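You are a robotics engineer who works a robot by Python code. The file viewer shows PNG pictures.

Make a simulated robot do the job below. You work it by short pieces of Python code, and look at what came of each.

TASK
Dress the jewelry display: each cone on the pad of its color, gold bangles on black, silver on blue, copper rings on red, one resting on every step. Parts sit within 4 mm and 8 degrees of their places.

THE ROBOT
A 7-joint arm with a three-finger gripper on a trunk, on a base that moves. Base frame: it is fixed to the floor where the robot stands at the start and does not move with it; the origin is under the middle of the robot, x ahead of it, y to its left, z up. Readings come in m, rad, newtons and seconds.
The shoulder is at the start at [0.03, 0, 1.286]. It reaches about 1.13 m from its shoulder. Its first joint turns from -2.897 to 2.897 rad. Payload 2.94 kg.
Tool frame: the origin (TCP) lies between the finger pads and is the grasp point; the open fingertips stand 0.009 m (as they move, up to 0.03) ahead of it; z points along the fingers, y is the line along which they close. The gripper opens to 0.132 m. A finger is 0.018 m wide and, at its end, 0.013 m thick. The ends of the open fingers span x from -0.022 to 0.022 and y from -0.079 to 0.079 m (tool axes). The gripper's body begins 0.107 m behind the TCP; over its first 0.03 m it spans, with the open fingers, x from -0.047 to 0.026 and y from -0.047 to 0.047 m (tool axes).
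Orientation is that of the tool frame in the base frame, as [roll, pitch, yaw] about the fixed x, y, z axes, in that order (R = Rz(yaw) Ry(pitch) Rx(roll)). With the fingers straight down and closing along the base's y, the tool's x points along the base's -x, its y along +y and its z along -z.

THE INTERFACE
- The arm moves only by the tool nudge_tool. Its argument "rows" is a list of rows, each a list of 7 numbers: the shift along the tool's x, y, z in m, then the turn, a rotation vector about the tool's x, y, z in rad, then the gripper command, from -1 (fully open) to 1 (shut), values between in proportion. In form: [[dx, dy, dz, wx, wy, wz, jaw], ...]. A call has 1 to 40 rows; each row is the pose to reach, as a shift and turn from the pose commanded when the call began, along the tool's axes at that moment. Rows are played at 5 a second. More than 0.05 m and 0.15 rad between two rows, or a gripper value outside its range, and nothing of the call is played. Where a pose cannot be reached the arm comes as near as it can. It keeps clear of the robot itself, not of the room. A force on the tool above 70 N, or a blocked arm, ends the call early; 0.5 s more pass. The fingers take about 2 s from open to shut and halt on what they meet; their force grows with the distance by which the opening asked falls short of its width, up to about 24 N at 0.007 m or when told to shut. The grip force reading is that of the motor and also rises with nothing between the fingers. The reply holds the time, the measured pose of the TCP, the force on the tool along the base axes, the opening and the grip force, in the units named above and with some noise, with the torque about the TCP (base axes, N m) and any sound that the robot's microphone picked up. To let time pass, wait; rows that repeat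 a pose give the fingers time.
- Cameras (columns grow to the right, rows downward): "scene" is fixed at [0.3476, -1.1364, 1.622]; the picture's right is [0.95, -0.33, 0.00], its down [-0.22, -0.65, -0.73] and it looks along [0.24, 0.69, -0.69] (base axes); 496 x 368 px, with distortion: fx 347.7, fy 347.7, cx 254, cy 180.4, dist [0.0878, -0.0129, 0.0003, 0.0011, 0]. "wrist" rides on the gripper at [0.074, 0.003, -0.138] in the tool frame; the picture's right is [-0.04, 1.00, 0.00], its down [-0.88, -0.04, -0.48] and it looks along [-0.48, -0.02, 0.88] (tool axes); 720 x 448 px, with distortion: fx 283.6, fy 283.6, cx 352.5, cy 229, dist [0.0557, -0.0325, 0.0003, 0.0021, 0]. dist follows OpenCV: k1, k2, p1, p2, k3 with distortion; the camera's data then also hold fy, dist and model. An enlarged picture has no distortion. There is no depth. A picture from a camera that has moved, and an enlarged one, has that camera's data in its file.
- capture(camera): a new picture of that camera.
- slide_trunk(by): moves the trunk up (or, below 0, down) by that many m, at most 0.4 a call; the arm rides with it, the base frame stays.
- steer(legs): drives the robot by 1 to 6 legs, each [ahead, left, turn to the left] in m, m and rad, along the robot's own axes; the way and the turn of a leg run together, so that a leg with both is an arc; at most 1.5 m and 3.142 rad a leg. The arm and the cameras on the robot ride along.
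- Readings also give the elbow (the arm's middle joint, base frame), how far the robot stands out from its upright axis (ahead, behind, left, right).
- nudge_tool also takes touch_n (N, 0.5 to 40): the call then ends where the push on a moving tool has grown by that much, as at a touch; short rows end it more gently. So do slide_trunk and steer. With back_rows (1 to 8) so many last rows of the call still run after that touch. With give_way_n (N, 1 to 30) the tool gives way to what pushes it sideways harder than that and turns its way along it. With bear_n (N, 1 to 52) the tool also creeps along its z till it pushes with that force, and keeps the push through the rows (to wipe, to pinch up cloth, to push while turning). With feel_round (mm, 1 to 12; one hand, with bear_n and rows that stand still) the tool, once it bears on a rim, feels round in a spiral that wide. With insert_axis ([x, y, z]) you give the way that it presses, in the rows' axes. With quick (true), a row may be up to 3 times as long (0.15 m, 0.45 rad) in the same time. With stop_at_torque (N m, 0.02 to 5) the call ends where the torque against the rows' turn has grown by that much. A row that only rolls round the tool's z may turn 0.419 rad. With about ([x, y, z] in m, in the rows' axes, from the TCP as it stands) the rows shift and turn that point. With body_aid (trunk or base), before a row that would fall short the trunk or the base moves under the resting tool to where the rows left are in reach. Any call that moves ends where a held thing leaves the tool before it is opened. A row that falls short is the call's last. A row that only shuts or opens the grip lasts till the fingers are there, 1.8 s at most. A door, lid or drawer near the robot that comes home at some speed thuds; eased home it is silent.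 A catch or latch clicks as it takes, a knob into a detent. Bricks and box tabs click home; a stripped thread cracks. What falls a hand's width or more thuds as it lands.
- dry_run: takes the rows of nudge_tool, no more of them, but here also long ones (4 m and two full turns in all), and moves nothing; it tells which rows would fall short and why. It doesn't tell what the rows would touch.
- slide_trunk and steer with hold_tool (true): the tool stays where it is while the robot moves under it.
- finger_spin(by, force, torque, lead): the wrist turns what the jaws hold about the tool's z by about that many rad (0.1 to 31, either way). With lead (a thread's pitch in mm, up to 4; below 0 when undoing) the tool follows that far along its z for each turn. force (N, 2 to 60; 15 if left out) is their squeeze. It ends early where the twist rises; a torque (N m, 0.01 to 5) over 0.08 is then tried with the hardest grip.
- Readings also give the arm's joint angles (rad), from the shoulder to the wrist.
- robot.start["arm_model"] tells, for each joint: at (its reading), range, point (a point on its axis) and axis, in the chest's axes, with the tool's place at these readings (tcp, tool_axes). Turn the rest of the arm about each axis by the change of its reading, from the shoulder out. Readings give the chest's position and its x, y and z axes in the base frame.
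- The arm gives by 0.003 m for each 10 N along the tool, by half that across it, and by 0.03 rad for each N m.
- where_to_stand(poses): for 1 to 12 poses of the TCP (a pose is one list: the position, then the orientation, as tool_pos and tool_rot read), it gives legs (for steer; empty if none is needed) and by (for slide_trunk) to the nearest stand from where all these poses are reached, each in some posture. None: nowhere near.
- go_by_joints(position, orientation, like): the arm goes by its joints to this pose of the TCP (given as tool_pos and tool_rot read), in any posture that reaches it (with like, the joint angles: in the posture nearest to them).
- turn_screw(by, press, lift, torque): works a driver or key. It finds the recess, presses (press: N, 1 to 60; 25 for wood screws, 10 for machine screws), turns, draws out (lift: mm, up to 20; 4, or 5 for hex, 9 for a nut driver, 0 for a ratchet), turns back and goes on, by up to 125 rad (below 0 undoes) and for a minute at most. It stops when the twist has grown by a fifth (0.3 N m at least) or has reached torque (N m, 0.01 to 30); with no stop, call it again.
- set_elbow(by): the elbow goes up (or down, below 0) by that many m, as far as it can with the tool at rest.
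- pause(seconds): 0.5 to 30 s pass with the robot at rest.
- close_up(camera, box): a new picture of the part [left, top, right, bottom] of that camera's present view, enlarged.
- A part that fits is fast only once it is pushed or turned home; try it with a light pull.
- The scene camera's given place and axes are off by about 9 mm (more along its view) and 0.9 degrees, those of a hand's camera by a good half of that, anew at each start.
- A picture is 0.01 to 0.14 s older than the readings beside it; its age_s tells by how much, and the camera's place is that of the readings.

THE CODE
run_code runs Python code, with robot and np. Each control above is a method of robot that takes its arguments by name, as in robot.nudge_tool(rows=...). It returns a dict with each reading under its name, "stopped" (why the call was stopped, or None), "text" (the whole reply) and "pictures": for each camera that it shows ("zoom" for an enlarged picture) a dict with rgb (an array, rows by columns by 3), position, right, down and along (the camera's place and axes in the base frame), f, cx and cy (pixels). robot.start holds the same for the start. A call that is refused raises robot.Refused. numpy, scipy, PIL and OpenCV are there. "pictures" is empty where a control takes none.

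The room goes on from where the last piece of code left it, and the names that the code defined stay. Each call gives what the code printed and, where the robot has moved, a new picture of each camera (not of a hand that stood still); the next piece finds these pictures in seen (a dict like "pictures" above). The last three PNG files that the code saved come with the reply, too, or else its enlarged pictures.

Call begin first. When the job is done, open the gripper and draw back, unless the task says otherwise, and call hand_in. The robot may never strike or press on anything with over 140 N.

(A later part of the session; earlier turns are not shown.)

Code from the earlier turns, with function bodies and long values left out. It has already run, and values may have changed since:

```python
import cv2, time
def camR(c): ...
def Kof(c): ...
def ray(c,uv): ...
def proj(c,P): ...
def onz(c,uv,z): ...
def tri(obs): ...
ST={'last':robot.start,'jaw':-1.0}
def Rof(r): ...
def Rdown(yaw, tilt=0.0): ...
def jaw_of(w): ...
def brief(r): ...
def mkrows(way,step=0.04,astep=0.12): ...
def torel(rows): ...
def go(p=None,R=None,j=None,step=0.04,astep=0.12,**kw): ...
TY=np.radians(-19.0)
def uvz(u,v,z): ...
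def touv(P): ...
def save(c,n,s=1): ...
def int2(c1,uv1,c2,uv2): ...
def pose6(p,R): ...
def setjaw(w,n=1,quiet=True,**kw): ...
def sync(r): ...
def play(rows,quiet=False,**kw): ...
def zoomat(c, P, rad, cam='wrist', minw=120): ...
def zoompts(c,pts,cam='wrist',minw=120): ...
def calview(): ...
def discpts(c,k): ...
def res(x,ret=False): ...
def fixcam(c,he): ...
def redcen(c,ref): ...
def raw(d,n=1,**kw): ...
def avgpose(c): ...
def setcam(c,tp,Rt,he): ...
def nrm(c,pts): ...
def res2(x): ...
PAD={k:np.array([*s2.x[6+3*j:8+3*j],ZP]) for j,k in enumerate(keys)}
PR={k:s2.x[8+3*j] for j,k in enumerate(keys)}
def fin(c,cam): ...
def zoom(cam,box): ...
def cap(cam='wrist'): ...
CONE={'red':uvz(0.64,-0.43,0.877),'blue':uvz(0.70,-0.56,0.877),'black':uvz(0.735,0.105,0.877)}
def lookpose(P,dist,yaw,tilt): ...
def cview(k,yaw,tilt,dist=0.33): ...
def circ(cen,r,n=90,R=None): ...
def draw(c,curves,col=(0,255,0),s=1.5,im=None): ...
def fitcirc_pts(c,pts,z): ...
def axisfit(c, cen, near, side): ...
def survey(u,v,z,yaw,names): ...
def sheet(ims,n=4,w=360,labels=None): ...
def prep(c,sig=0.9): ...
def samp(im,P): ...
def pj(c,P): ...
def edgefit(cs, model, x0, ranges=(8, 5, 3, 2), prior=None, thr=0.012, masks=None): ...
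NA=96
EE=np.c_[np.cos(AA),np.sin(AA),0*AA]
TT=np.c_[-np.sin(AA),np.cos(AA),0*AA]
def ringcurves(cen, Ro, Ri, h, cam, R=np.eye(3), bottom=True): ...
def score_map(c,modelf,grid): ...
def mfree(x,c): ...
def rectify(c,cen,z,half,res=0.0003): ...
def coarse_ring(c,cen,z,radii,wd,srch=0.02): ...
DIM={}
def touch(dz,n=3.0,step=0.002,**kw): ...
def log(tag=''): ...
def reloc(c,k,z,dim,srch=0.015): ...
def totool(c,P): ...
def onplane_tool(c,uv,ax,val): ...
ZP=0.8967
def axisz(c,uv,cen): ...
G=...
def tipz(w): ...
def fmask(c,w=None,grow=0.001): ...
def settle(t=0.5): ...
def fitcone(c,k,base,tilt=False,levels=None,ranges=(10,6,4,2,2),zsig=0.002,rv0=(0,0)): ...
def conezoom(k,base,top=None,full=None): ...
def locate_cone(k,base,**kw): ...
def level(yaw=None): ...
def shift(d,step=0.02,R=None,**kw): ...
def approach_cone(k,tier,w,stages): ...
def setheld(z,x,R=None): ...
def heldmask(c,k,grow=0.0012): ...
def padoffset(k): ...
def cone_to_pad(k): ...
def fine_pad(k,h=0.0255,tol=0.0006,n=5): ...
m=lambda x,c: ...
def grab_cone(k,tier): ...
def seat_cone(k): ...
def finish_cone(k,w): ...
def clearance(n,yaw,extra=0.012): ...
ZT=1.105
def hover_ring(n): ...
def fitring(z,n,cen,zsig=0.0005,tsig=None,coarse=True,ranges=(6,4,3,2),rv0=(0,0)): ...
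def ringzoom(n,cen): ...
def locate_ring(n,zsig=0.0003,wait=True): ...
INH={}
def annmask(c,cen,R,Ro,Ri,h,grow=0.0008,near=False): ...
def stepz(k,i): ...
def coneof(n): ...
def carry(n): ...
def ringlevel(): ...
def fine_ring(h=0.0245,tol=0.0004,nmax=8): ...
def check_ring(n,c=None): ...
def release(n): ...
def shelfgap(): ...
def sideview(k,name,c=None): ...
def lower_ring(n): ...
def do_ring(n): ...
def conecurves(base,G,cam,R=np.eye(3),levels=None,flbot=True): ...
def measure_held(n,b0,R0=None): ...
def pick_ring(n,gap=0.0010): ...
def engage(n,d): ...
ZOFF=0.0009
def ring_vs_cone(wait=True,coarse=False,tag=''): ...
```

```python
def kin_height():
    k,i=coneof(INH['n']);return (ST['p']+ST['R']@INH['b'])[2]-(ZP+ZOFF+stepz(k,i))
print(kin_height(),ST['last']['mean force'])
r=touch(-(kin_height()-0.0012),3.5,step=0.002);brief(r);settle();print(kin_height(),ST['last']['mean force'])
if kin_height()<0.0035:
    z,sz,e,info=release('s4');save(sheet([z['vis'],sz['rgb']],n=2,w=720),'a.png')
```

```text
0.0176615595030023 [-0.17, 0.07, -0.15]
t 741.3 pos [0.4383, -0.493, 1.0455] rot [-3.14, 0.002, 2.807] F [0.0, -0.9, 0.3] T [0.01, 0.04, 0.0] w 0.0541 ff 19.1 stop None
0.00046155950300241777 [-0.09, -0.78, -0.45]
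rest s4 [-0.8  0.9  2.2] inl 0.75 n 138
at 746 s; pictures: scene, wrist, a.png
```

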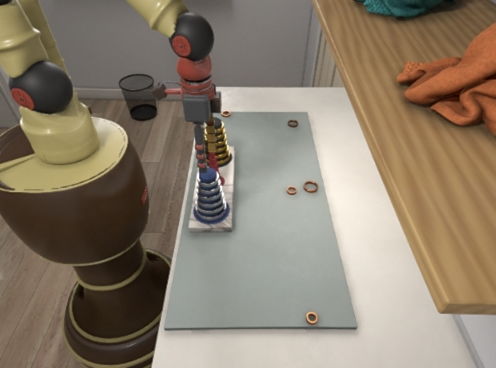

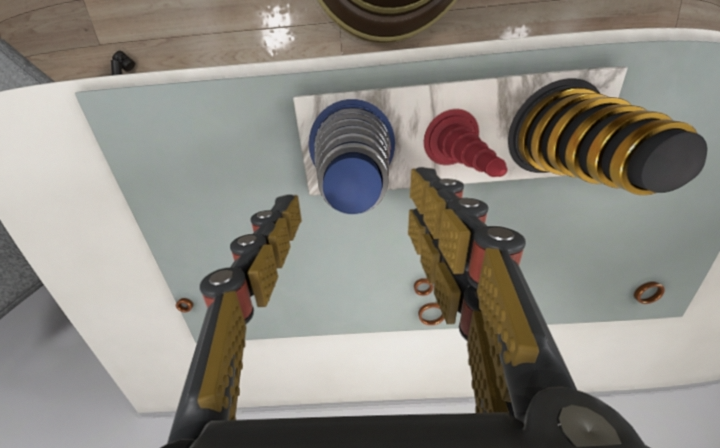

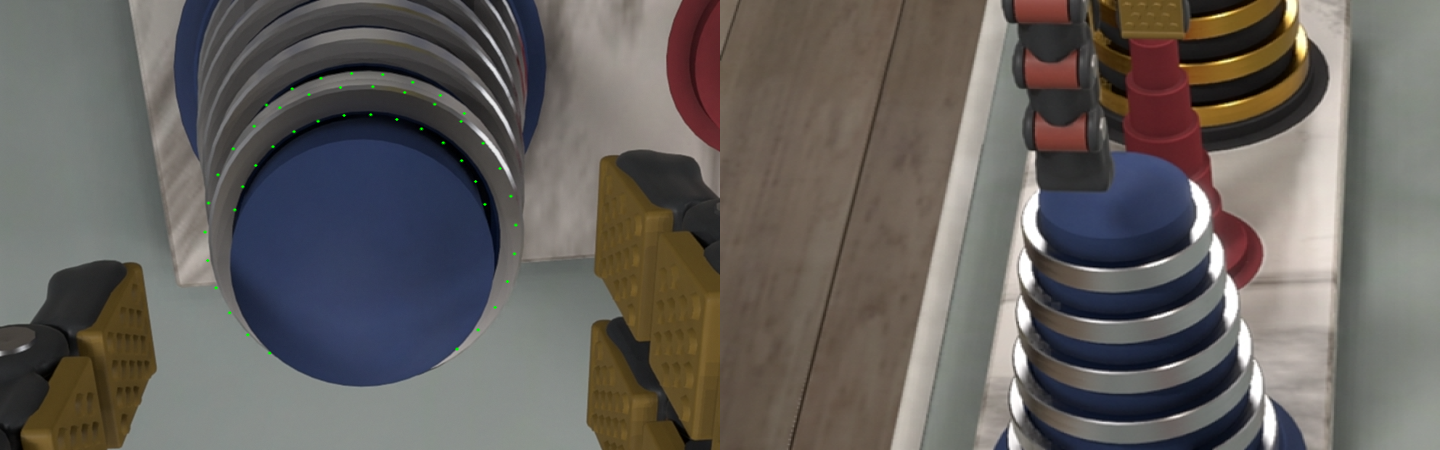

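```python
p=touv(CONE['red']);go(uvz(p[0],p[1],ZT),Rdown(TY),jaw_of(0.06),step=0.03,quiet=True)
go(uvz(p[0],p[1],1.065),step=0.02,quiet=True);settle()
z=conezoom('red',CONE['red']);x,info=fitcone(z,'red',CONE['red']+[0,0,ZOFF]);print(touv(x-CONE['red'])*1000,info);XR=x.copy()
c=cap();zt=zoompts(c,circ(x+[0,0,0.12],0.015,12))
mt=lambda y,c:(XR+[0,0,y[1]]+EE*y[0],TT,np.ones(NA,bool))
y,info=edgefit([zt],mt,[0.0025,0.129],ranges=(10,6,3,2),thr=0.006);print(y,info)
save(draw(zt,[mt(y,zt)[0][::4]]),'b.png');TIPR=y
go(uvz(p[0],p[1],ZT),step=0.02,quiet=True)
pick_ring.__defaults__=(0.0011,)
r=hover_ring('c4');print('shelf gap',shelfgap(),r['joint angles'])
zh=pick_ring('c4');save(zh['vis'],'a.png',1.5)
```

```text
[1.3135 0.1035 1.1264] {'med': 0.25788169337282213, 'inl': 0.8822495606326889, 'n': 564}
[0.0026 0.1304] {'med': 0.3312049224429573, 'inl': 0.6145833333333334, 'n': 74}
shelf gap 0.098 [0.012, 0.606, 0.449, 1.197, 0.003, 0.888, -0.014]
c4 ring-tcp [  0.9  -2.  -71. ] zfit 0.8723 eb 0.05 inl 0.88 med 0.27
c4 ring-tcp [ -1.3   0.8 -41.6] zfit 0.8731 eb 0.06 inl 0.96 med 0.19
c4 ring-tcp [  0.5  -0.4 -31. ] zfit 0.8729 eb 0.06 inl 0.92 med 0.2
grip w 0.0435 D 0.045 ff 19.1 F [-0.54, -0.07, -0.06]
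gripped [-0.33  0.68 30.42] zfit 0.873 0.87
held [-0.31  0.66 30.43] eb -0.02 tilt [-0.0007 -0.0009] inl 0.86 w 0.0435 19.6
at 761 s; pictures: scene, wrist, b.png, a.png
```

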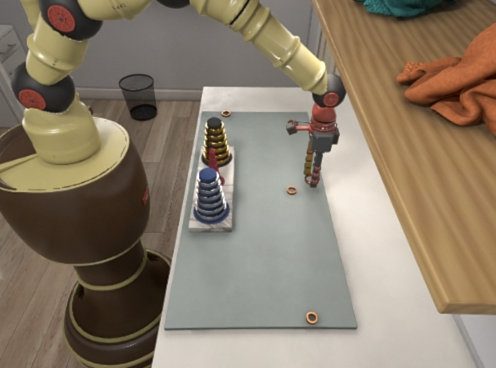

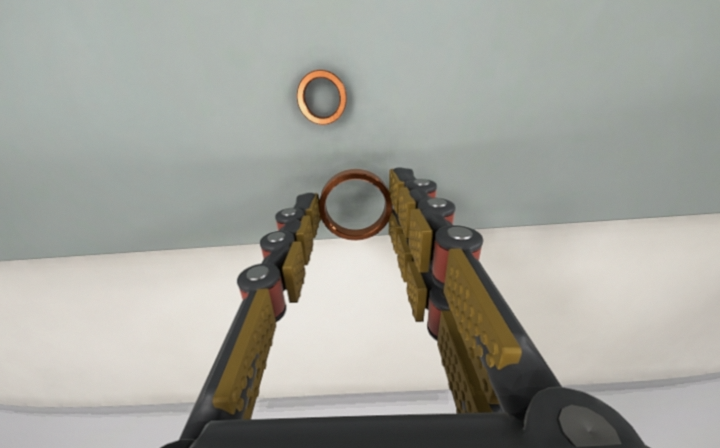

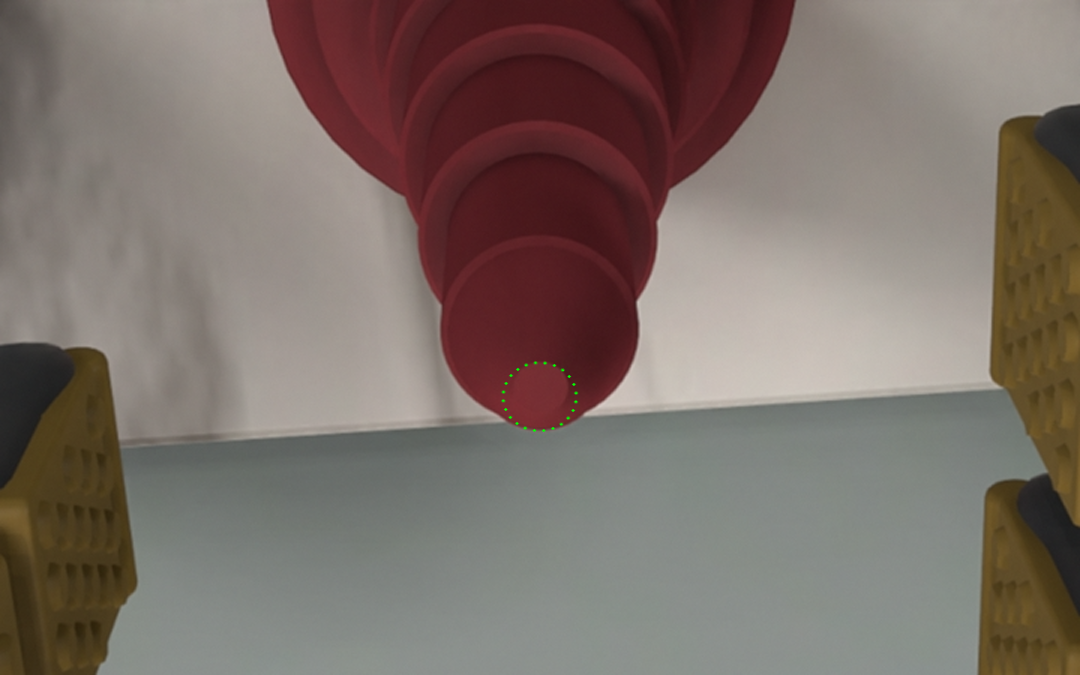

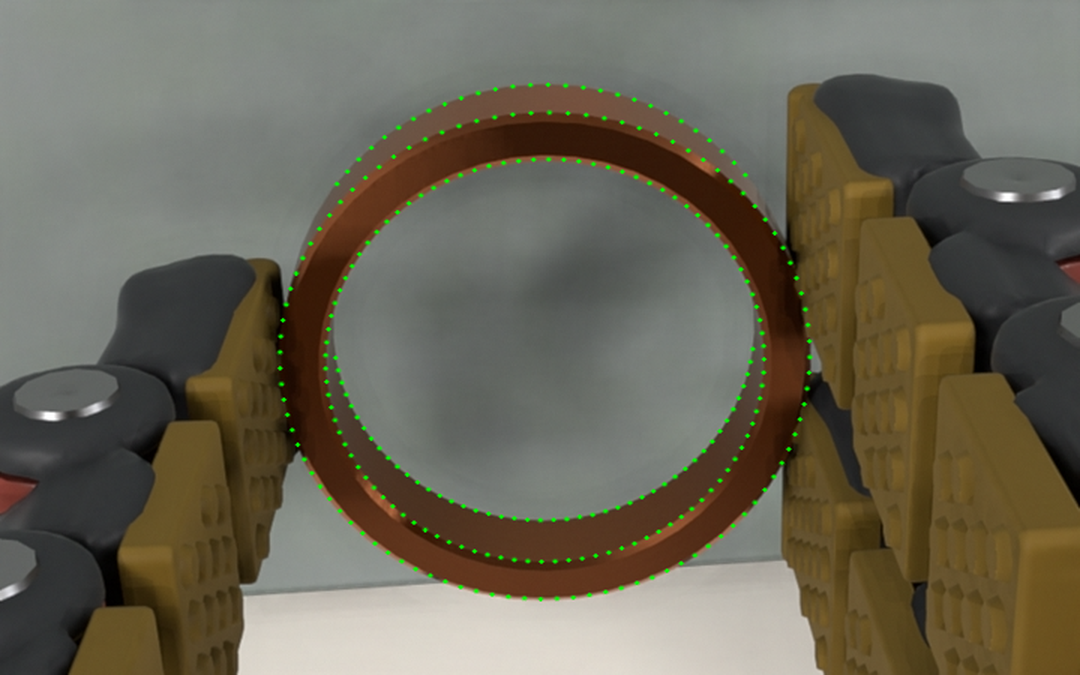

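```python
def safe_rvc(tag):
    try:
        d,z=ring_vs_cone(tag=tag)
        if INH['ok'] and np.hypot(*d[:2])<0.0018: return d
    except Exception as e: print('no fit')
    print('by kinematics',round(kin_height(),4),ST['last'].get('mean force'));return np.array([0,0,kin_height()])
def engage(n,d):
    k,i=coneof(n)
    r=touch(-(d[2]-0.0175),2.5,step=0.002)
    if r['stopped']: brief(r)
    d=safe_rvc('in')
    if d[2]>0.0203: return d,False
    hmin=0.0012
    for it in range(4):
        if d[2]<hmin+0.0012: break
        r=play(mkrows([(ST['p']+[d[0]*.6,d[1]*.6,-(d[2]-hmin)],None,None)],step=0.002),quiet=True,touch_n=3.5)
        if r['stopped']: brief(r)
        d=safe_rvc('down')
        if r['stopped'] and d[2]<hmin+0.003: break
    return d,d[2]<hmin+0.003
carry('c4');print(ST['bad']);d=lower_ring('c4');za=INH['last'];d,ok=engage('c4',d);zl=INH['last'];print(ok)
ims=[za['vis'],zl['vis']]
if ok:
    z,sz,e,info=release('c4');ims+=[z['vis'],sz['rgb']]
save(sheet(ims,n=2,w=720),'a.png')
```

```text
False
top c4 off [  1.22  -0.7  170.46] | abs [-0.1 -0.5] padz -1.8 conez 0.7 inl 0.88 n 367 | slip [0.   0.01] 0.97 F [-0.02, -0.11, -0.31]
mid c4 off [-1.4  -1.18 93.96] | abs [ 0.2 -0.9] padz -1.1 conez 0.7 inl 0.84 n 332 | slip [ 0.02 -0.01] 0.92 F [-0.14, 0.18, -0.52]
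50 c4 off [ 1.16  0.89 48.81] | abs [-0.6  0.6] padz -0.3 conez 1.1 inl 0.75 n 352 | slip [ 0.03 -0.03] 0.84 F [-0.28, 0.03, -0.35]
38 c4 off [-0.38  0.53 39.26] | abs [ 0.9 -0.3] padz -0.3 conez 1.6 inl 0.70 n 355 | slip [-0.03  0.01] 0.69 F [-0.24, -0.19, -0.1]
26 c4 off [-0.07  0.11 25.56] | abs [ 0.1 -0.1] padz -0.6 conez 0.6 inl 0.75 n 370 | slip [-0.06 -0.08] 0.68 F [0.16, 0.04, -0.57]
 c4 off [-0.03  0.1  25.64] | abs [ 0.1 -0.1] padz -0.7 conez 0.6 inl 0.75 n 372 | slip [-0.05 -0.06] 0.71 F [0.16, 0.04, -0.57]
in c4 off [-0.66  0.26 17.79] | abs [0.3 0.1] padz -0.7 conez 0.4 inl 0.77 n 397 | slip [-0.04 -0.08] 0.58 F [0.35, -0.34, -0.28]
down c4 off [-0.54  0.09  2.37] | abs [ 0.8 -0.8] padz -0.1 conez 1.0 inl 0.82 n 432 | slip [-0.21 -0.17] 0.69 F [0.1, 0.23, -0.09]
True
rest c4 [ 0.8 -0.5 -4.6] inl 0.69 n 113
at 782 s; pictures: scene, wrist, a.png
```

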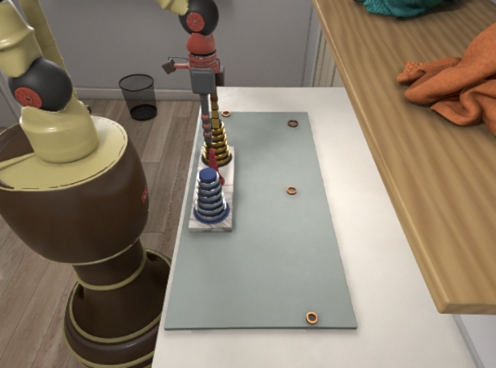

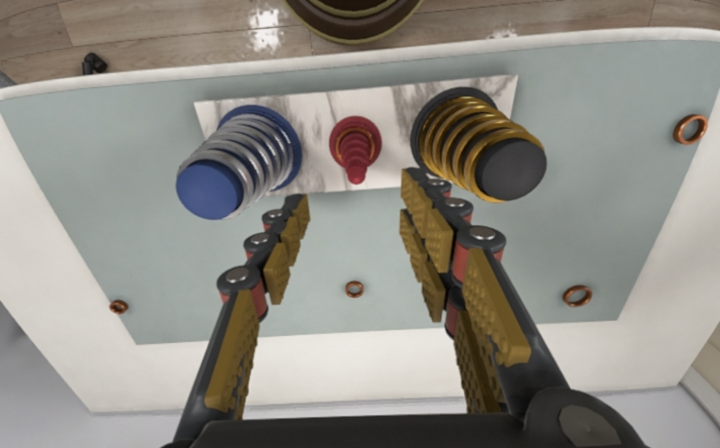

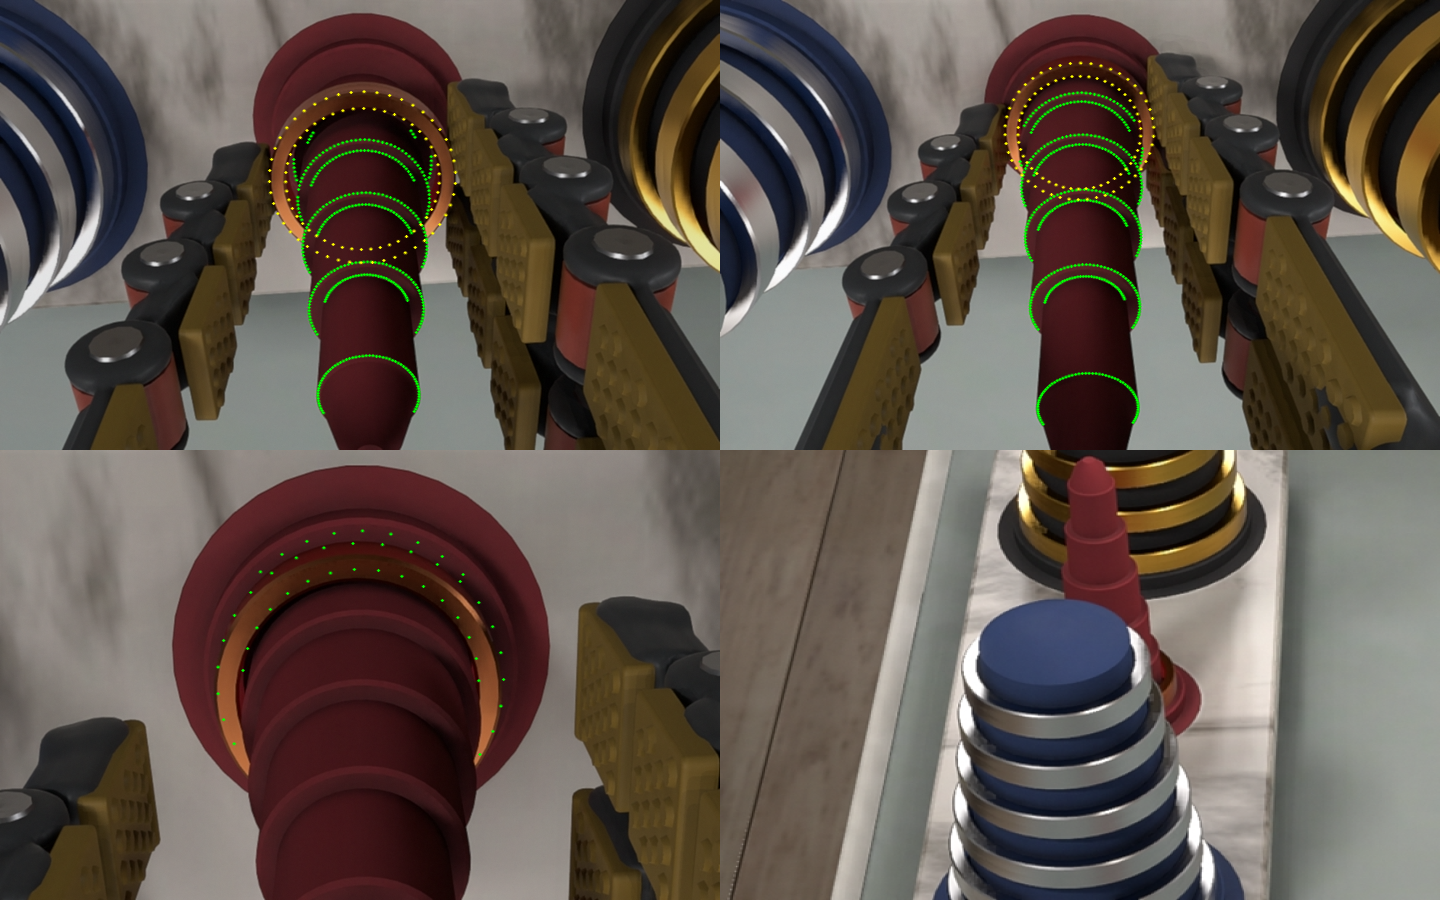

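```python
save(sheet(do_ring('c2'),n=2,w=720),'a.png')
```

```text
shelf gap 0.121 [-0.469, 0.747, 0.374, 1.047, 0.0, 0.972, 0.468]
c2 ring-tcp [  1.   -3.9 -69.9] zfit 0.8729 eb 0.04 inl 0.94 med 0.24
c2 ring-tcp [ -0.8   0.5 -43.3] zfit 0.8739 eb 0.06 inl 0.89 med 0.25
c2 ring-tcp [ -1.4   0.5 -30.6] zfit 0.8733 eb 0.05 inl 0.89 med 0.24
c2 ring-tcp [  0.2  -0.5 -31.2] zfit 0.8735 eb 0.05 inl 0.9 med 0.24
grip w 0.038 D 0.0399 ff 23.6 F [0.03, 0.1, 0.6]
gripped [-0.55 -0.02 32.21] zfit 0.8715 0.87
held [-0.56 -0.05 32.64] eb -0.1 tilt [-0.0007 -0.0084] inl 0.86 w 0.038 23.6
top c2 off [ -2.08   2.53 147.39] | abs [ 1.1 -0.3] padz -1.2 conez 1.3 inl 0.90 n 329 | slip [ 0.18 -0.01] 0.99 F [0.23, -0.28, -0.4]
mid c2 off [ 2.34 -1.47 94.72] | abs [-0.3  0.2] padz -1.6 conez 0.8 inl 0.92 n 229 | slip [0.17 0.03] 0.89 F [0.06, -0.04, -0.04]
50 c2 off [ 0.33 -0.48 51.1 ] | abs [0.6 0.2] padz -0.4 conez 1.7 inl 0.70 n 261 | slip [0.19 0.01] 0.83 F [0.08, -0.13, -0.02]
38 c2 off [-1.06 -0.62 38.93] | abs [ 0.2 -0.5] padz -0.6 conez 1.8 inl 0.66 n 269 | slip [ 0.19 -0.02] 0.78 F [0.1, 0.11, -0.41]
26 c2 off [-0.17  0.64 25.42] | abs [ 0.2 -0.4] padz -0.7 conez 1.5 inl 0.69 n 276 | slip [ 0.15 -0.05] 0.73 F [-0.14, -0.11, 0.01]
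 c2 off [-0.16  0.64 25.44] | abs [ 0.3 -0.4] padz -0.8 conez 1.5 inl 0.69 n 277 | slip [ 0.15 -0.06] 0.68 F [-0.14, -0.11, 0.01]
fine c2 off [-0.24 -0.39 26.12] | abs [0.3 0.2] padz -0.8 conez 1.5 inl 0.70 n 279 | slip [ 0.14 -0.06] 0.74 F [0.18, 0.15, 0.07]
fine c2 off [-0.31 -0.14 25.4 ] | abs [0.4 0.2] padz -0.8 conez 1.4 inl 0.68 n 280 | slip [ 0.15 -0.06] 0.76 F [-0.37, -0.17, -0.05]
in c2 off [-0.18  0.11 18.3 ] | abs [0.5 0.7] padz -0.0 conez 1.5 inl 0.71 n 297 | slip [ 0.22 -0.06] 0.94 F [0.09, 0.12, -0.3]
down c2 off [ 0.1  -0.44  1.58] | abs [0.9 0.4] padz 0.2 conez 1.7 inl 0.73 n 343 | slip [0.19 0.06] 0.72 F [-0.09, 0.0, -0.65]
rest c2 [ 0.2  0.5 -0.8] inl 0.66 n 139
at 822 s; pictures: scene, wrist, a.png
```

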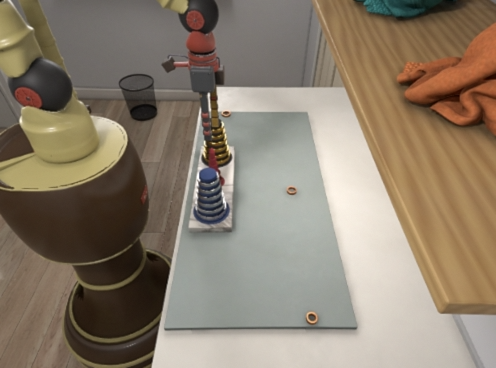

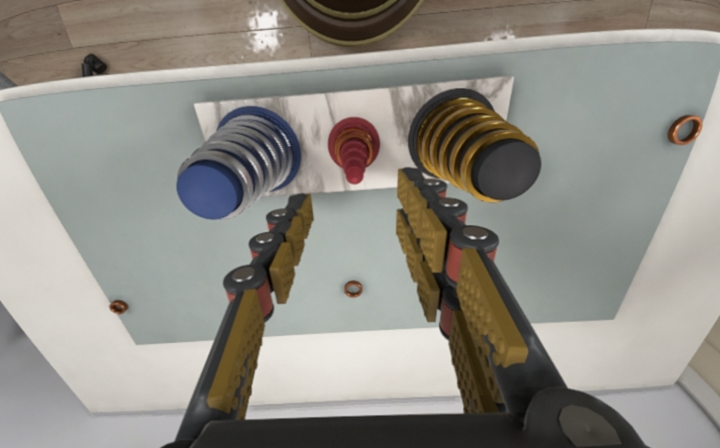

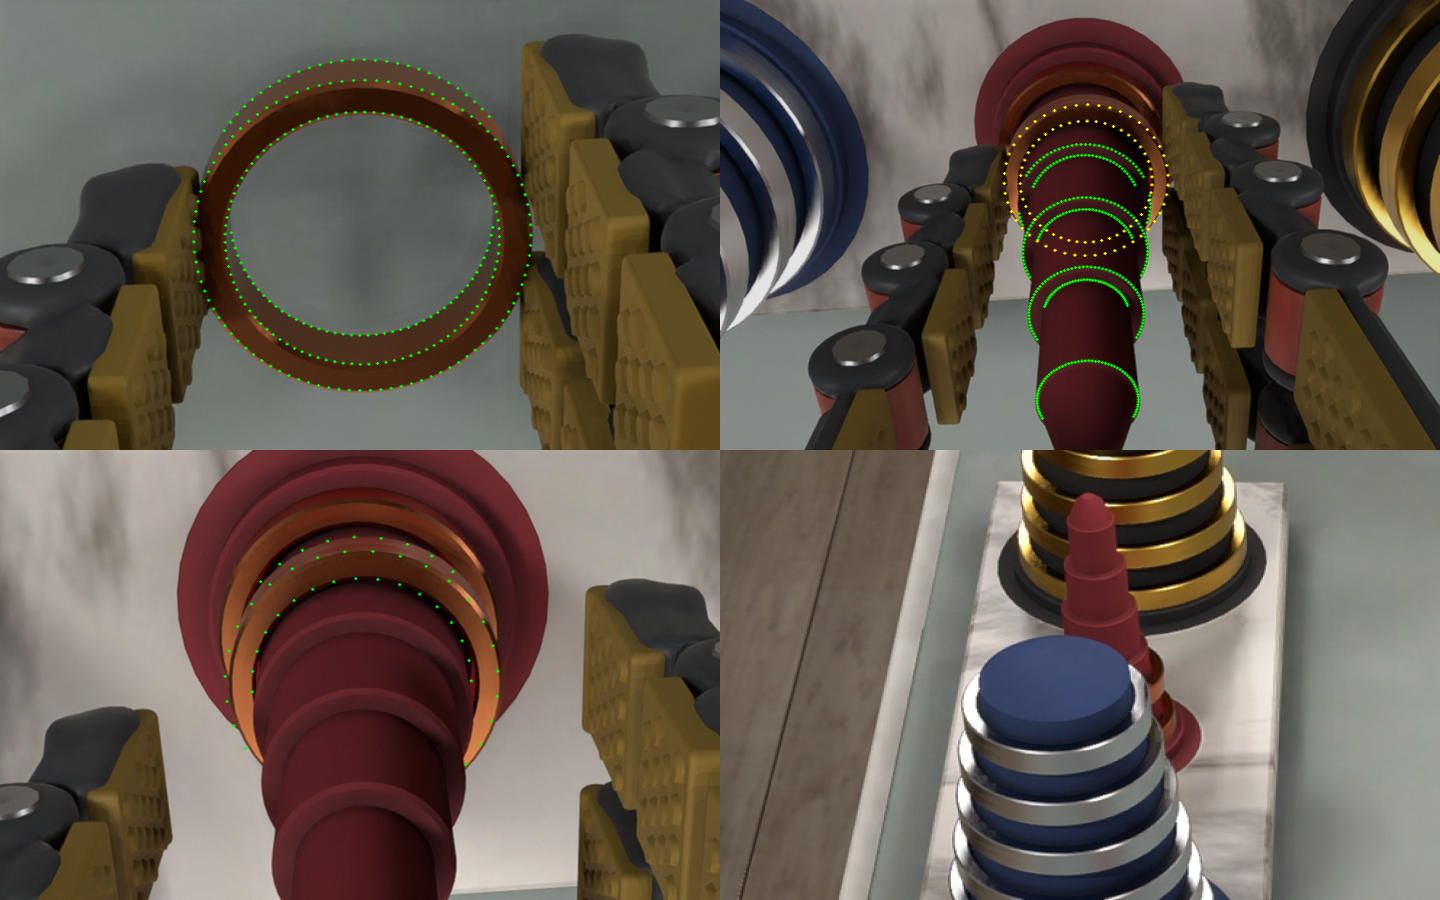

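```python
save(sheet(do_ring('c1'),n=2,w=720),'a.png')
```

```text
shelf gap 0.282 [-0.761, 0.295, 0.599, 1.573, -0.005, 0.668, 0.764]
c1 ring-tcp [ -2.3  -0.  -70.5] zfit 0.8737 eb -0.13 inl 0.79 med 0.45
c1 ring-tcp [  2.5  -0.2 -43.8] zfit 0.8732 eb -0.1 inl 0.76 med 0.44
c1 ring-tcp [  0.3  -0.3 -30.6] zfit 0.8733 eb -0.09 inl 0.77 med 0.48
grip w 0.0331 D 0.0348 ff 20.3 F [0.22, 0.09, 0.06]
gripped [-0.67  0.02 30.77] zfit 0.8735 0.82
held [-0.81 -0.04 30.64] eb 0.02 tilt [0.0018 0.0001] inl 0.96 w 0.0331 20.0
top c1 off [  0.86  -0.15 127.49] | abs [ 0.2 -0.3] padz -1.0 conez 1.9 inl 0.94 n 248 | slip [-0.02 -0.  ] 1.00 F [0.27, -0.38, -0.15]
mid c1 off [-0.41  0.22 94.09] | abs [0.5 0.1] padz -0.2 conez 3.2 inl 0.86 n 191 | slip [ 0.01 -0.02] 0.99 F [-0.03, -0.34, -0.36]
50 c1 off [-0.55 -1.88 49.41] | abs [-0.  -0.2] padz -0.4 conez 0.7 inl 0.73 n 161 | slip [ 0.05 -0.02] 0.95 F [0.58, 0.05, -0.16]
adj c1 off [ 0.53 -0.75 50.45] | abs [ 0.4 -0.1] padz 0.2 conez 1.4 inl 0.68 n 167 | slip [ 0.03 -0.01] 0.92 F [-0.32, -0.25, -0.73]
38 c1 off [-0.22  0.8  39.05] | abs [0.1 0.3] padz -0.6 conez 2.4 inl 0.68 n 171 | slip [ 0.03 -0.04] 0.88 F [0.05, -0.47, -0.08]
26 c1 off [-1.49  0.76 25.3 ] | abs [0.6 1.3] padz -0.1 conez 2.4 inl 0.67 n 176 | slip [-0.01 -0.03] 0.72 F [0.07, 0.11, -0.09]
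 c1 off [-1.48  0.75 25.33] | abs [0.6 1.3] padz -0.2 conez 2.5 inl 0.66 n 175 | slip [ 0.   -0.04] 0.73 F [0.07, 0.11, -0.09]
fine c1 off [ 0.41  1.   25.79] | abs [ 0.4 -0.5] padz -0.3 conez 2.5 inl 0.63 n 184 | slip [ 0.01 -0.04] 0.73 F [0.1, -0.15, -0.23]
fine c1 off [ 0.56 -0.75 25.59] | abs [ 0.4 -0.4] padz 0.0 conez 3.0 inl 0.60 n 187 | slip [ 0.03 -0.02] 0.86 F [-0.18, -0.15, -0.52]
fine c1 off [ 0.54 -0.78 25.55] | abs [ 0.4 -0.5] padz 0.1 conez 2.9 inl 0.60 n 186 | slip [ 0.03 -0.01] 0.85 F [-0.02, 0.41, 0.09]
fine c1 off [-0.74  0.05 26.72] | abs [ 0.4 -0.2] padz -0.1 conez 2.6 inl 0.62 n 175 | slip [-0.03 -0.03] 0.73 F [0.06, 0.18, -0.28]
fine c1 off [-0.72  0.06 26.71] | abs [ 0.3 -0.2] padz -0.1 conez 2.7 inl 0.65 n 176 | slip [-0.02 -0.04] 0.74 F [-0.51, 0.29, -0.34]
fine c1 off [ 0.19  0.26 25.07] | abs [ 0.1 -0.3] padz -0.3 conez 2.4 inl 0.64 n 186 | slip [ 0.03 -0.04] 0.86 F [-0.03, -0.01, -0.18]
in c1 off [ 0.55  0.38 17.42] | abs [-0.9  0. ] padz 0.0 conez 0.1 inl 0.46 n 193 | slip [ 0.02 -0.03] 0.76 F [0.34, -0.16, -0.16]
t 857.4 pos [0.4712, -0.3833, 0.98] rot [-3.138, 0.004, 2.809] F [-0.6, 0.3, 1.2] T [0.04, 0.02, -0.01] w 0.0331 ff 20.7 stop stopped in row 9: the force on the tool changed by as much as was asked; the commanded pose now lies on the row's line, as far along as the tool got
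down c1 off [ 0.73 -0.06  1.6 ] | abs [0.4 0.5] padz -0.4 conez 1.6 inl 0.69 n 255 | slip [-0.01 -0.07] 0.64 F [-0.1, 0.01, 0.21]
rest c1 [-1.  -0.6  1.3] inl 0.79 n 147
at 862 s; pictures: scene, wrist, a.png
```

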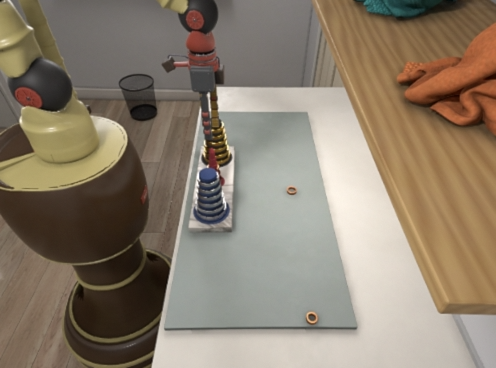

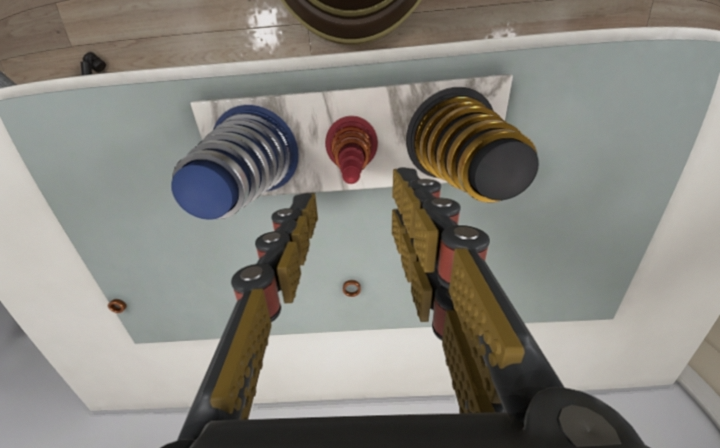

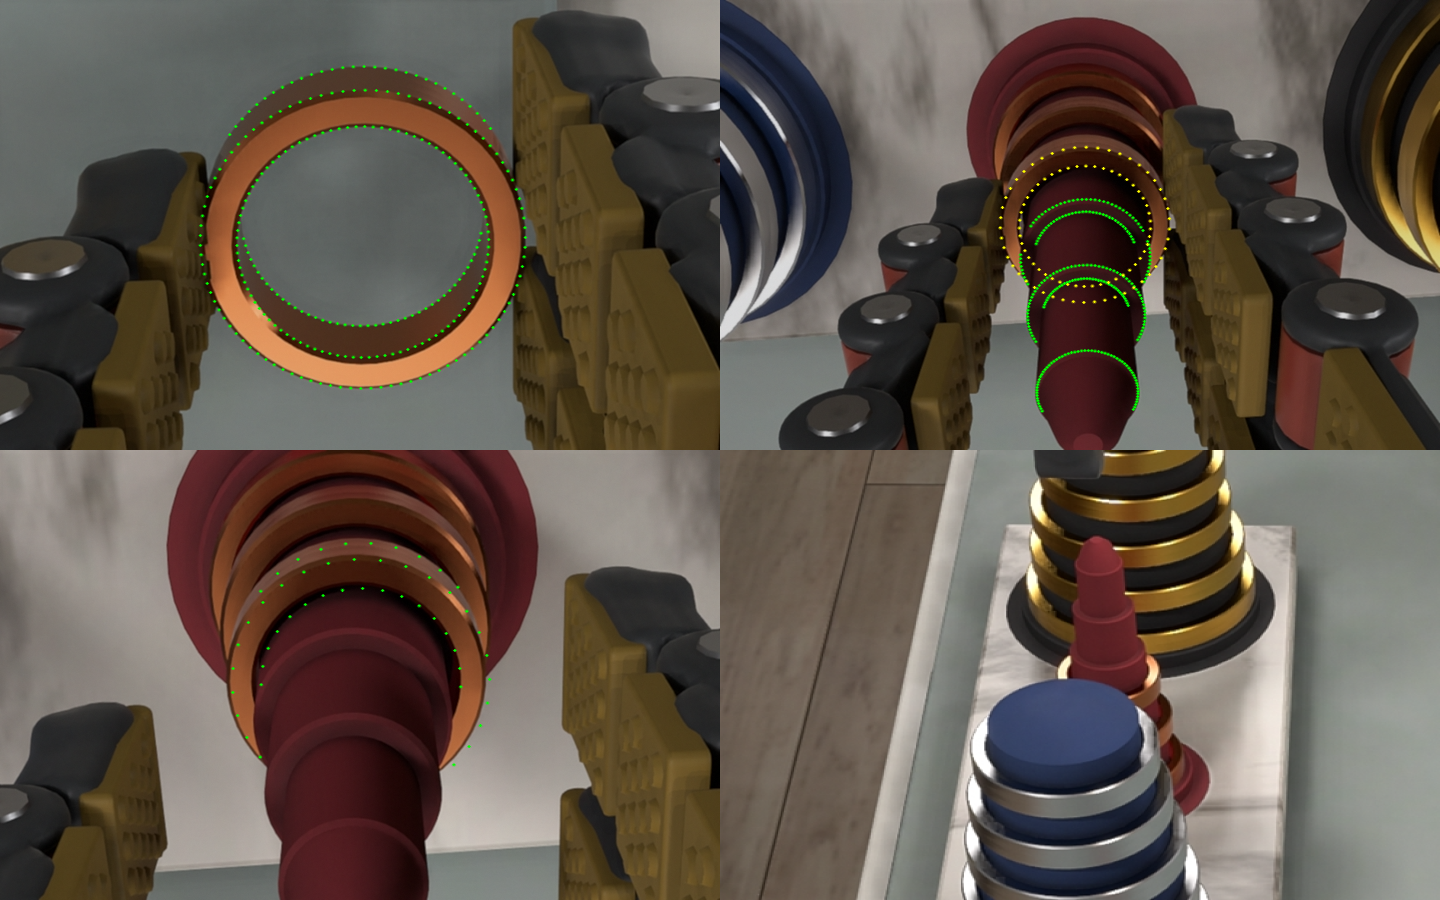

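```python
_rvc=ring_vs_cone
REL=[]
def ring_vs_cone(wait=True,coarse=False,tag=''):
    n=INH['n'];k,i=coneof(n);N=int(G[k][5])
    if wait: settle()
    c=cap();rb=c['tp']+c['tR']@INH['b'];RR=c['tR']@INH['R'];B=CONE[k]
    z=zoompts(c,np.vstack([circ(B,PR[k]+0.004,16),circ(B+[0,0,stepz(k,N)+0.012],0.008,16),circ(rb,DIM[n][0]+0.003,16)]))
    hr=rb[2]-ZP;fm=fmask(z);mask=fm|annmask(z,rb,RR,*DIM[n],grow=0.0005,near=hr<stepz(k,N)-0.004)
    cm=np.zeros(mask.shape,np.uint8);cv2.fillConvexPoly(cm,cv2.convexHull(pj(z,np.vstack([circ(B,G[k][0]+0.002,48),circ(B+[0,0,0.006],G[k][0]+0.002,48),circ(B+[0,0,stepz(k,N)],0.012,48)])).astype(np.int32)),1)
    z['mask']=mask|(cm>0)
    xp,ip=edgefit([z],lambda x,c:(x[:3]+EE*PR[k],TT,np.ones(NA,bool)),PAD[k],ranges=(8,4,2),prior=lambda y:np.array([(y[2]-ZP)/0.001]),thr=0.12)
    zq=ZP+(0.5*(xp[2]-ZP) if ip['n']>25 and abs(xp[2]-ZP)<0.003 else 0);zp=zq+ZOFF+0.0003
    xq,_=edgefit([z],lambda x,c:(np.r_[x,zq]+EE*PR[k],TT,np.ones(NA,bool)),xp[:2],ranges=(3,2),thr=0.12)
    rel=np.median(REL,0) if len(REL) else uvz(0.0004,0,0)[:2]
    z['mask']=mask;lev=list(range(i+1,N+1))
    m=lambda x,c:conecurves(np.array([x[0],x[1],zp]),G[k],c['position'],np.eye(3),lev)
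    try: x,info=edgefit([z],m,xq+rel,ranges=(4,3,2))
    except Exception: x,info=xq+rel,{'inl':0,'n':0}
    good=info['inl']>0.5 and info['n']>=25 and np.linalg.norm(x-xq-rel)<0.0009
    if good and info['n']>80: REL.append(x-xq)
    xs=x.copy()
    if not good: x=xq+rel
    elif info['n']<=80: x=(x+xq+rel)/2
    P,T,v=m(x,z);z['vis']=draw(z,[P[v][::2]],s=1)
    P,T,v=ringcurves(rb,*DIM[n],z['position'],RR,bottom=False);z['vis']=draw(z,[P[v][::3]],(255,255,0),1,z['vis'])
    d=np.r_[x-rb[:2],0];d[2]=rb[2]-(zp+stepz(k,i))
    print(tag,n,'off',(touv(d)*1000).round(2),'| cone-pad',(touv([*(xs-xq),0])[:2]*1000).round(2),'good',good,'padz %.1f padn %d inl %.2f n %d'%((xp[2]-ZP)*1e3,ip['n'],info['inl'],info['n']),'F',ST['last'].get('mean force'))
    INH['ok']=good or ip['n']>25;INH['rinl']=1;INH['last']=z;INH['cx']=x
    return d,z
r=hover_ring('c3');print('shelf gap',shelfgap())
zh=pick_ring('c3');assert abs(ST['last']['grip_width']-2*DIM['c3'][0])<0.004 and INH['hinl']>0.6
carry('c3');d=lower_ring('c3');save(sheet([zh['vis'],INH['last']['vis']],n=2,w=720),'a.png')
```

```text
shelf gap 0.122
c3 ring-tcp [ -2.7  -0.1 -69.5] zfit 0.8734 eb 0.03 inl 0.96 med 0.24
c3 ring-tcp [  1.9   0.1 -41.2] zfit 0.8737 eb 0.04 inl 0.96 med 0.23
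c3 ring-tcp [  1.4   0.1 -33.1] zfit 0.8735 eb 0.04 inl 0.95 med 0.25
c3 ring-tcp [  0.3   0.5 -31.3] zfit 0.8735 eb 0.05 inl 0.91 med 0.25
grip w 0.0283 D 0.0298 ff 23.3 F [0.04, -0.19, -0.37]
gripped [-0.3   0.47 30.69] zfit 0.8743 0.9
held [-0.4   0.44 30.86] eb -0.0 tilt [-0.0036 -0.0045] inl 0.95 w 0.0283 23.2
top c3 off [  0.63   2.5  103.71] | cone-pad [ 0.01 -0.15] good True padz -0.5 padn 69 inl 0.90 n 167 F [-0.06, -0.21, -0.16]
50 c3 off [-1.96 -1.42 49.37] | cone-pad [0.02 0.  ] good True padz -0.0 padn 63 inl 0.92 n 100 F [0.16, 0.0, -0.02]
adj c3 off [-1.32 -0.11 49.16] | cone-pad [ 0.05 -0.09] good True padz -0.2 padn 63 inl 0.92 n 95 F [0.24, -0.28, -0.26]
38 c3 off [ 0.45  0.55 36.88] | cone-pad [-0.11  0.06] good True padz 0.1 padn 60 inl 0.66 n 76 F [0.16, 0.3, -0.6]
26 c3 off [-0.19 -0.78 27.13] | cone-pad [-0.12 -0.07] good True padz -0.4 padn 59 inl 0.69 n 82 F [0.58, 0.48, -0.22]
 c3 off [-0.18 -0.79 27.14] | cone-pad [-0.12 -0.07] good True padz -0.4 padn 59 inl 0.70 n 82 F [0.58, 0.48, -0.22]
fine c3 off [ 0.57 -0.38 25.91] | cone-pad [-0.13 -0.06] good True padz -0.5 padn 59 inl 0.62 n 94 F [-0.11, -0.25, -0.42]
fine c3 off [-0.34  0.93 25.35] | cone-pad [ 0.01 -0.11] good True padz 0.5 padn 59 inl 0.65 n 84 F [-0.19, 0.24, -0.09]
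fine c3 off [-0.68  0.32 25.34] | cone-pad [-0.12 -0.1 ] good True padz -0.5 padn 59 inl 0.65 n 81 F [-0.22, 0.01, -0.16]
fine c3 off [ 0.18  0.45 26.72] | cone-pad [-0.21  0.01] good True padz -0.6 padn 58 inl 0.67 n 88 F [0.28, -0.16, -0.32]
at 891 s; pictures: scene, wrist, a.png
```

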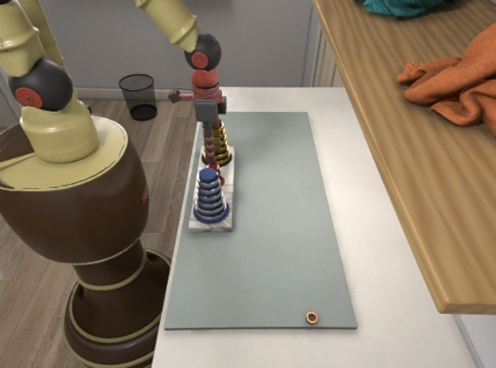

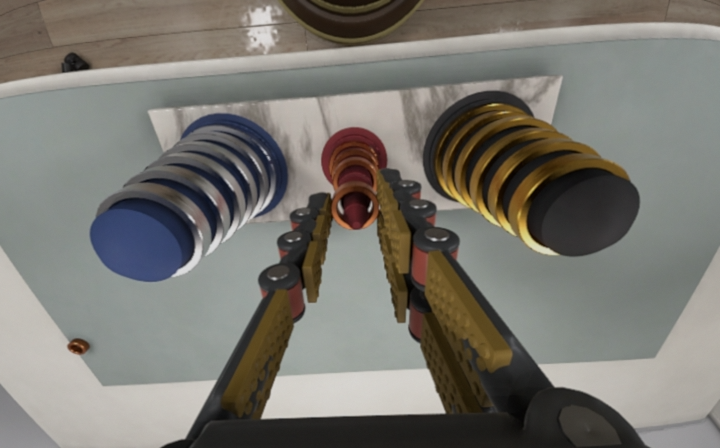

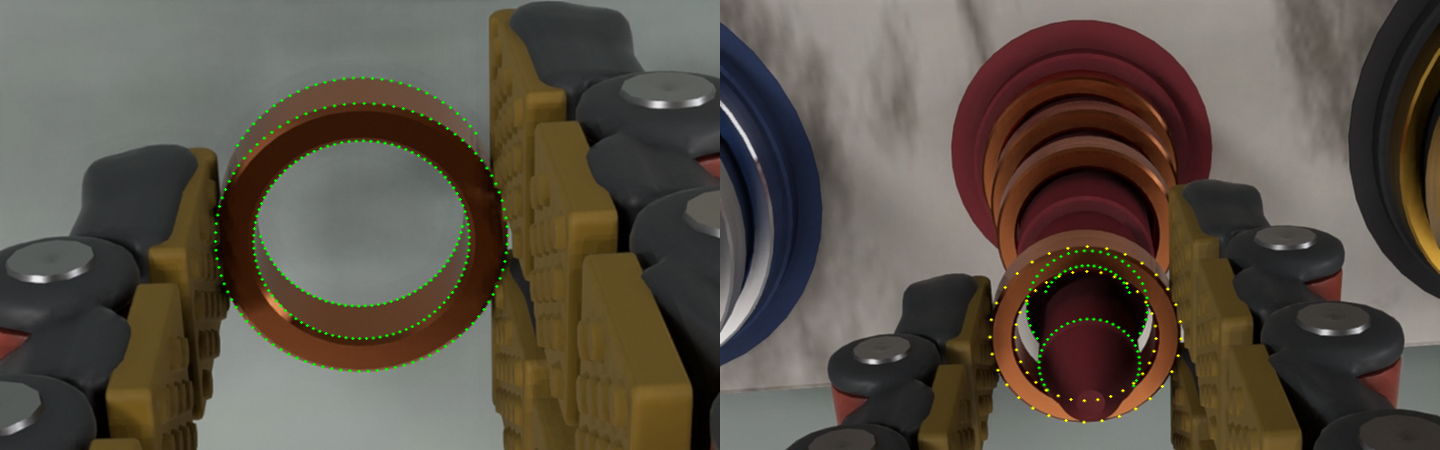

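```python
d,ok=engage('c3',d);print(ok);ims=[INH['last']['vis']]
assert ok
z,sz,e,info=release('c3');ims+=[z['vis'],sz['rgb']];save(sheet(ims,n=2,w=720),'b.png')
r=hover_ring('c5');print('shelf gap',shelfgap(),ST['bad'],r['joint angles'])
zh=pick_ring('c5');save(zh['vis'],'a.png');assert abs(ST['last']['grip_width']-2*DIM['c5'][0])<0.004 and INH['hinl']>0.6
carry('c5');d=lower_ring('c5');save(sheet([zh['vis'],INH['last']['vis']],n=2,w=720),'a.png')
```

```text
in c3 off [-0.52  0.23 17.87] | cone-pad [ 0.2  -0.13] good True padz 0.4 padn 58 inl 0.62 n 119 F [-0.33, 0.23, -0.52]
down c3 off [0.61 0.63 2.07] | cone-pad [-0.42  0.09] good True padz 0.0 padn 54 inl 0.59 n 166 F [0.47, 0.34, 0.51]
True
rest c3 [-0.8 -0.3  2. ] inl 0.89 n 156
shelf gap 0.13 False [0.574, 0.859, 0.309, 0.916, -0.002, 1.049, -0.572]
c5 ring-tcp [  0.8   1.  -74.9] zfit 0.8706 eb -0.14 inl 0.74 med 0.23
c5 ring-tcp [ -1.3  -1.2 -39.7] zfit 0.8749 eb 0.03 inl 0.94 med 0.24
c5 ring-tcp [  0.2   0.4 -31.2] zfit 0.8747 eb 0.03 inl 0.94 med 0.24
grip w 0.0236 D 0.0247 ff 19.5 F [0.07, 0.3, 0.14]
gripped [ 0.04  0.39 32.01] zfit 0.8746 0.99
held [ 0.    0.39 32.16] eb -0.01 tilt [-0.0009 -0.0005] inl 0.93 w 0.0236 19.8
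top c5 off [ 0.72 -0.   80.63] | cone-pad [-0.01 -0.05] good True padz -0.3 padn 70 inl 0.66 n 76 F [-0.13, 0.32, -0.41]
50 c5 off [-0.42  0.43 49.05] | cone-pad [-0.04 -0.02] good True padz -0.4 padn 68 inl 0.95 n 41 F [-0.12, -0.21, -0.36]
38 c5 off [ 0.43  0.13 38.09] | cone-pad [ 0.33 -0.16] good False padz -0.0 padn 65 inl 1.00 n 8 F [-0.13, -0.23, -0.14]
26 c5 off [ 1.07 -0.19 26.53] | cone-pad [ 0.22 -0.1 ] good False padz -1.0 padn 63 inl 1.00 n 21 F [0.22, -0.06, 0.07]
 c5 off [ 1.08 -0.19 26.57] | cone-pad [ 0.25 -0.1 ] good False padz -1.0 padn 63 inl 1.00 n 21 F [0.22, -0.06, 0.07]
fine c5 off [ 0.09 -0.03 25.6 ] | cone-pad [ 0.33 -0.1 ] good False padz 0.0 padn 62 inl 1.00 n 19 F [-0.2, 0.12, -0.47]
at 926 s; pictures: scene, wrist, b.png, a.png
```

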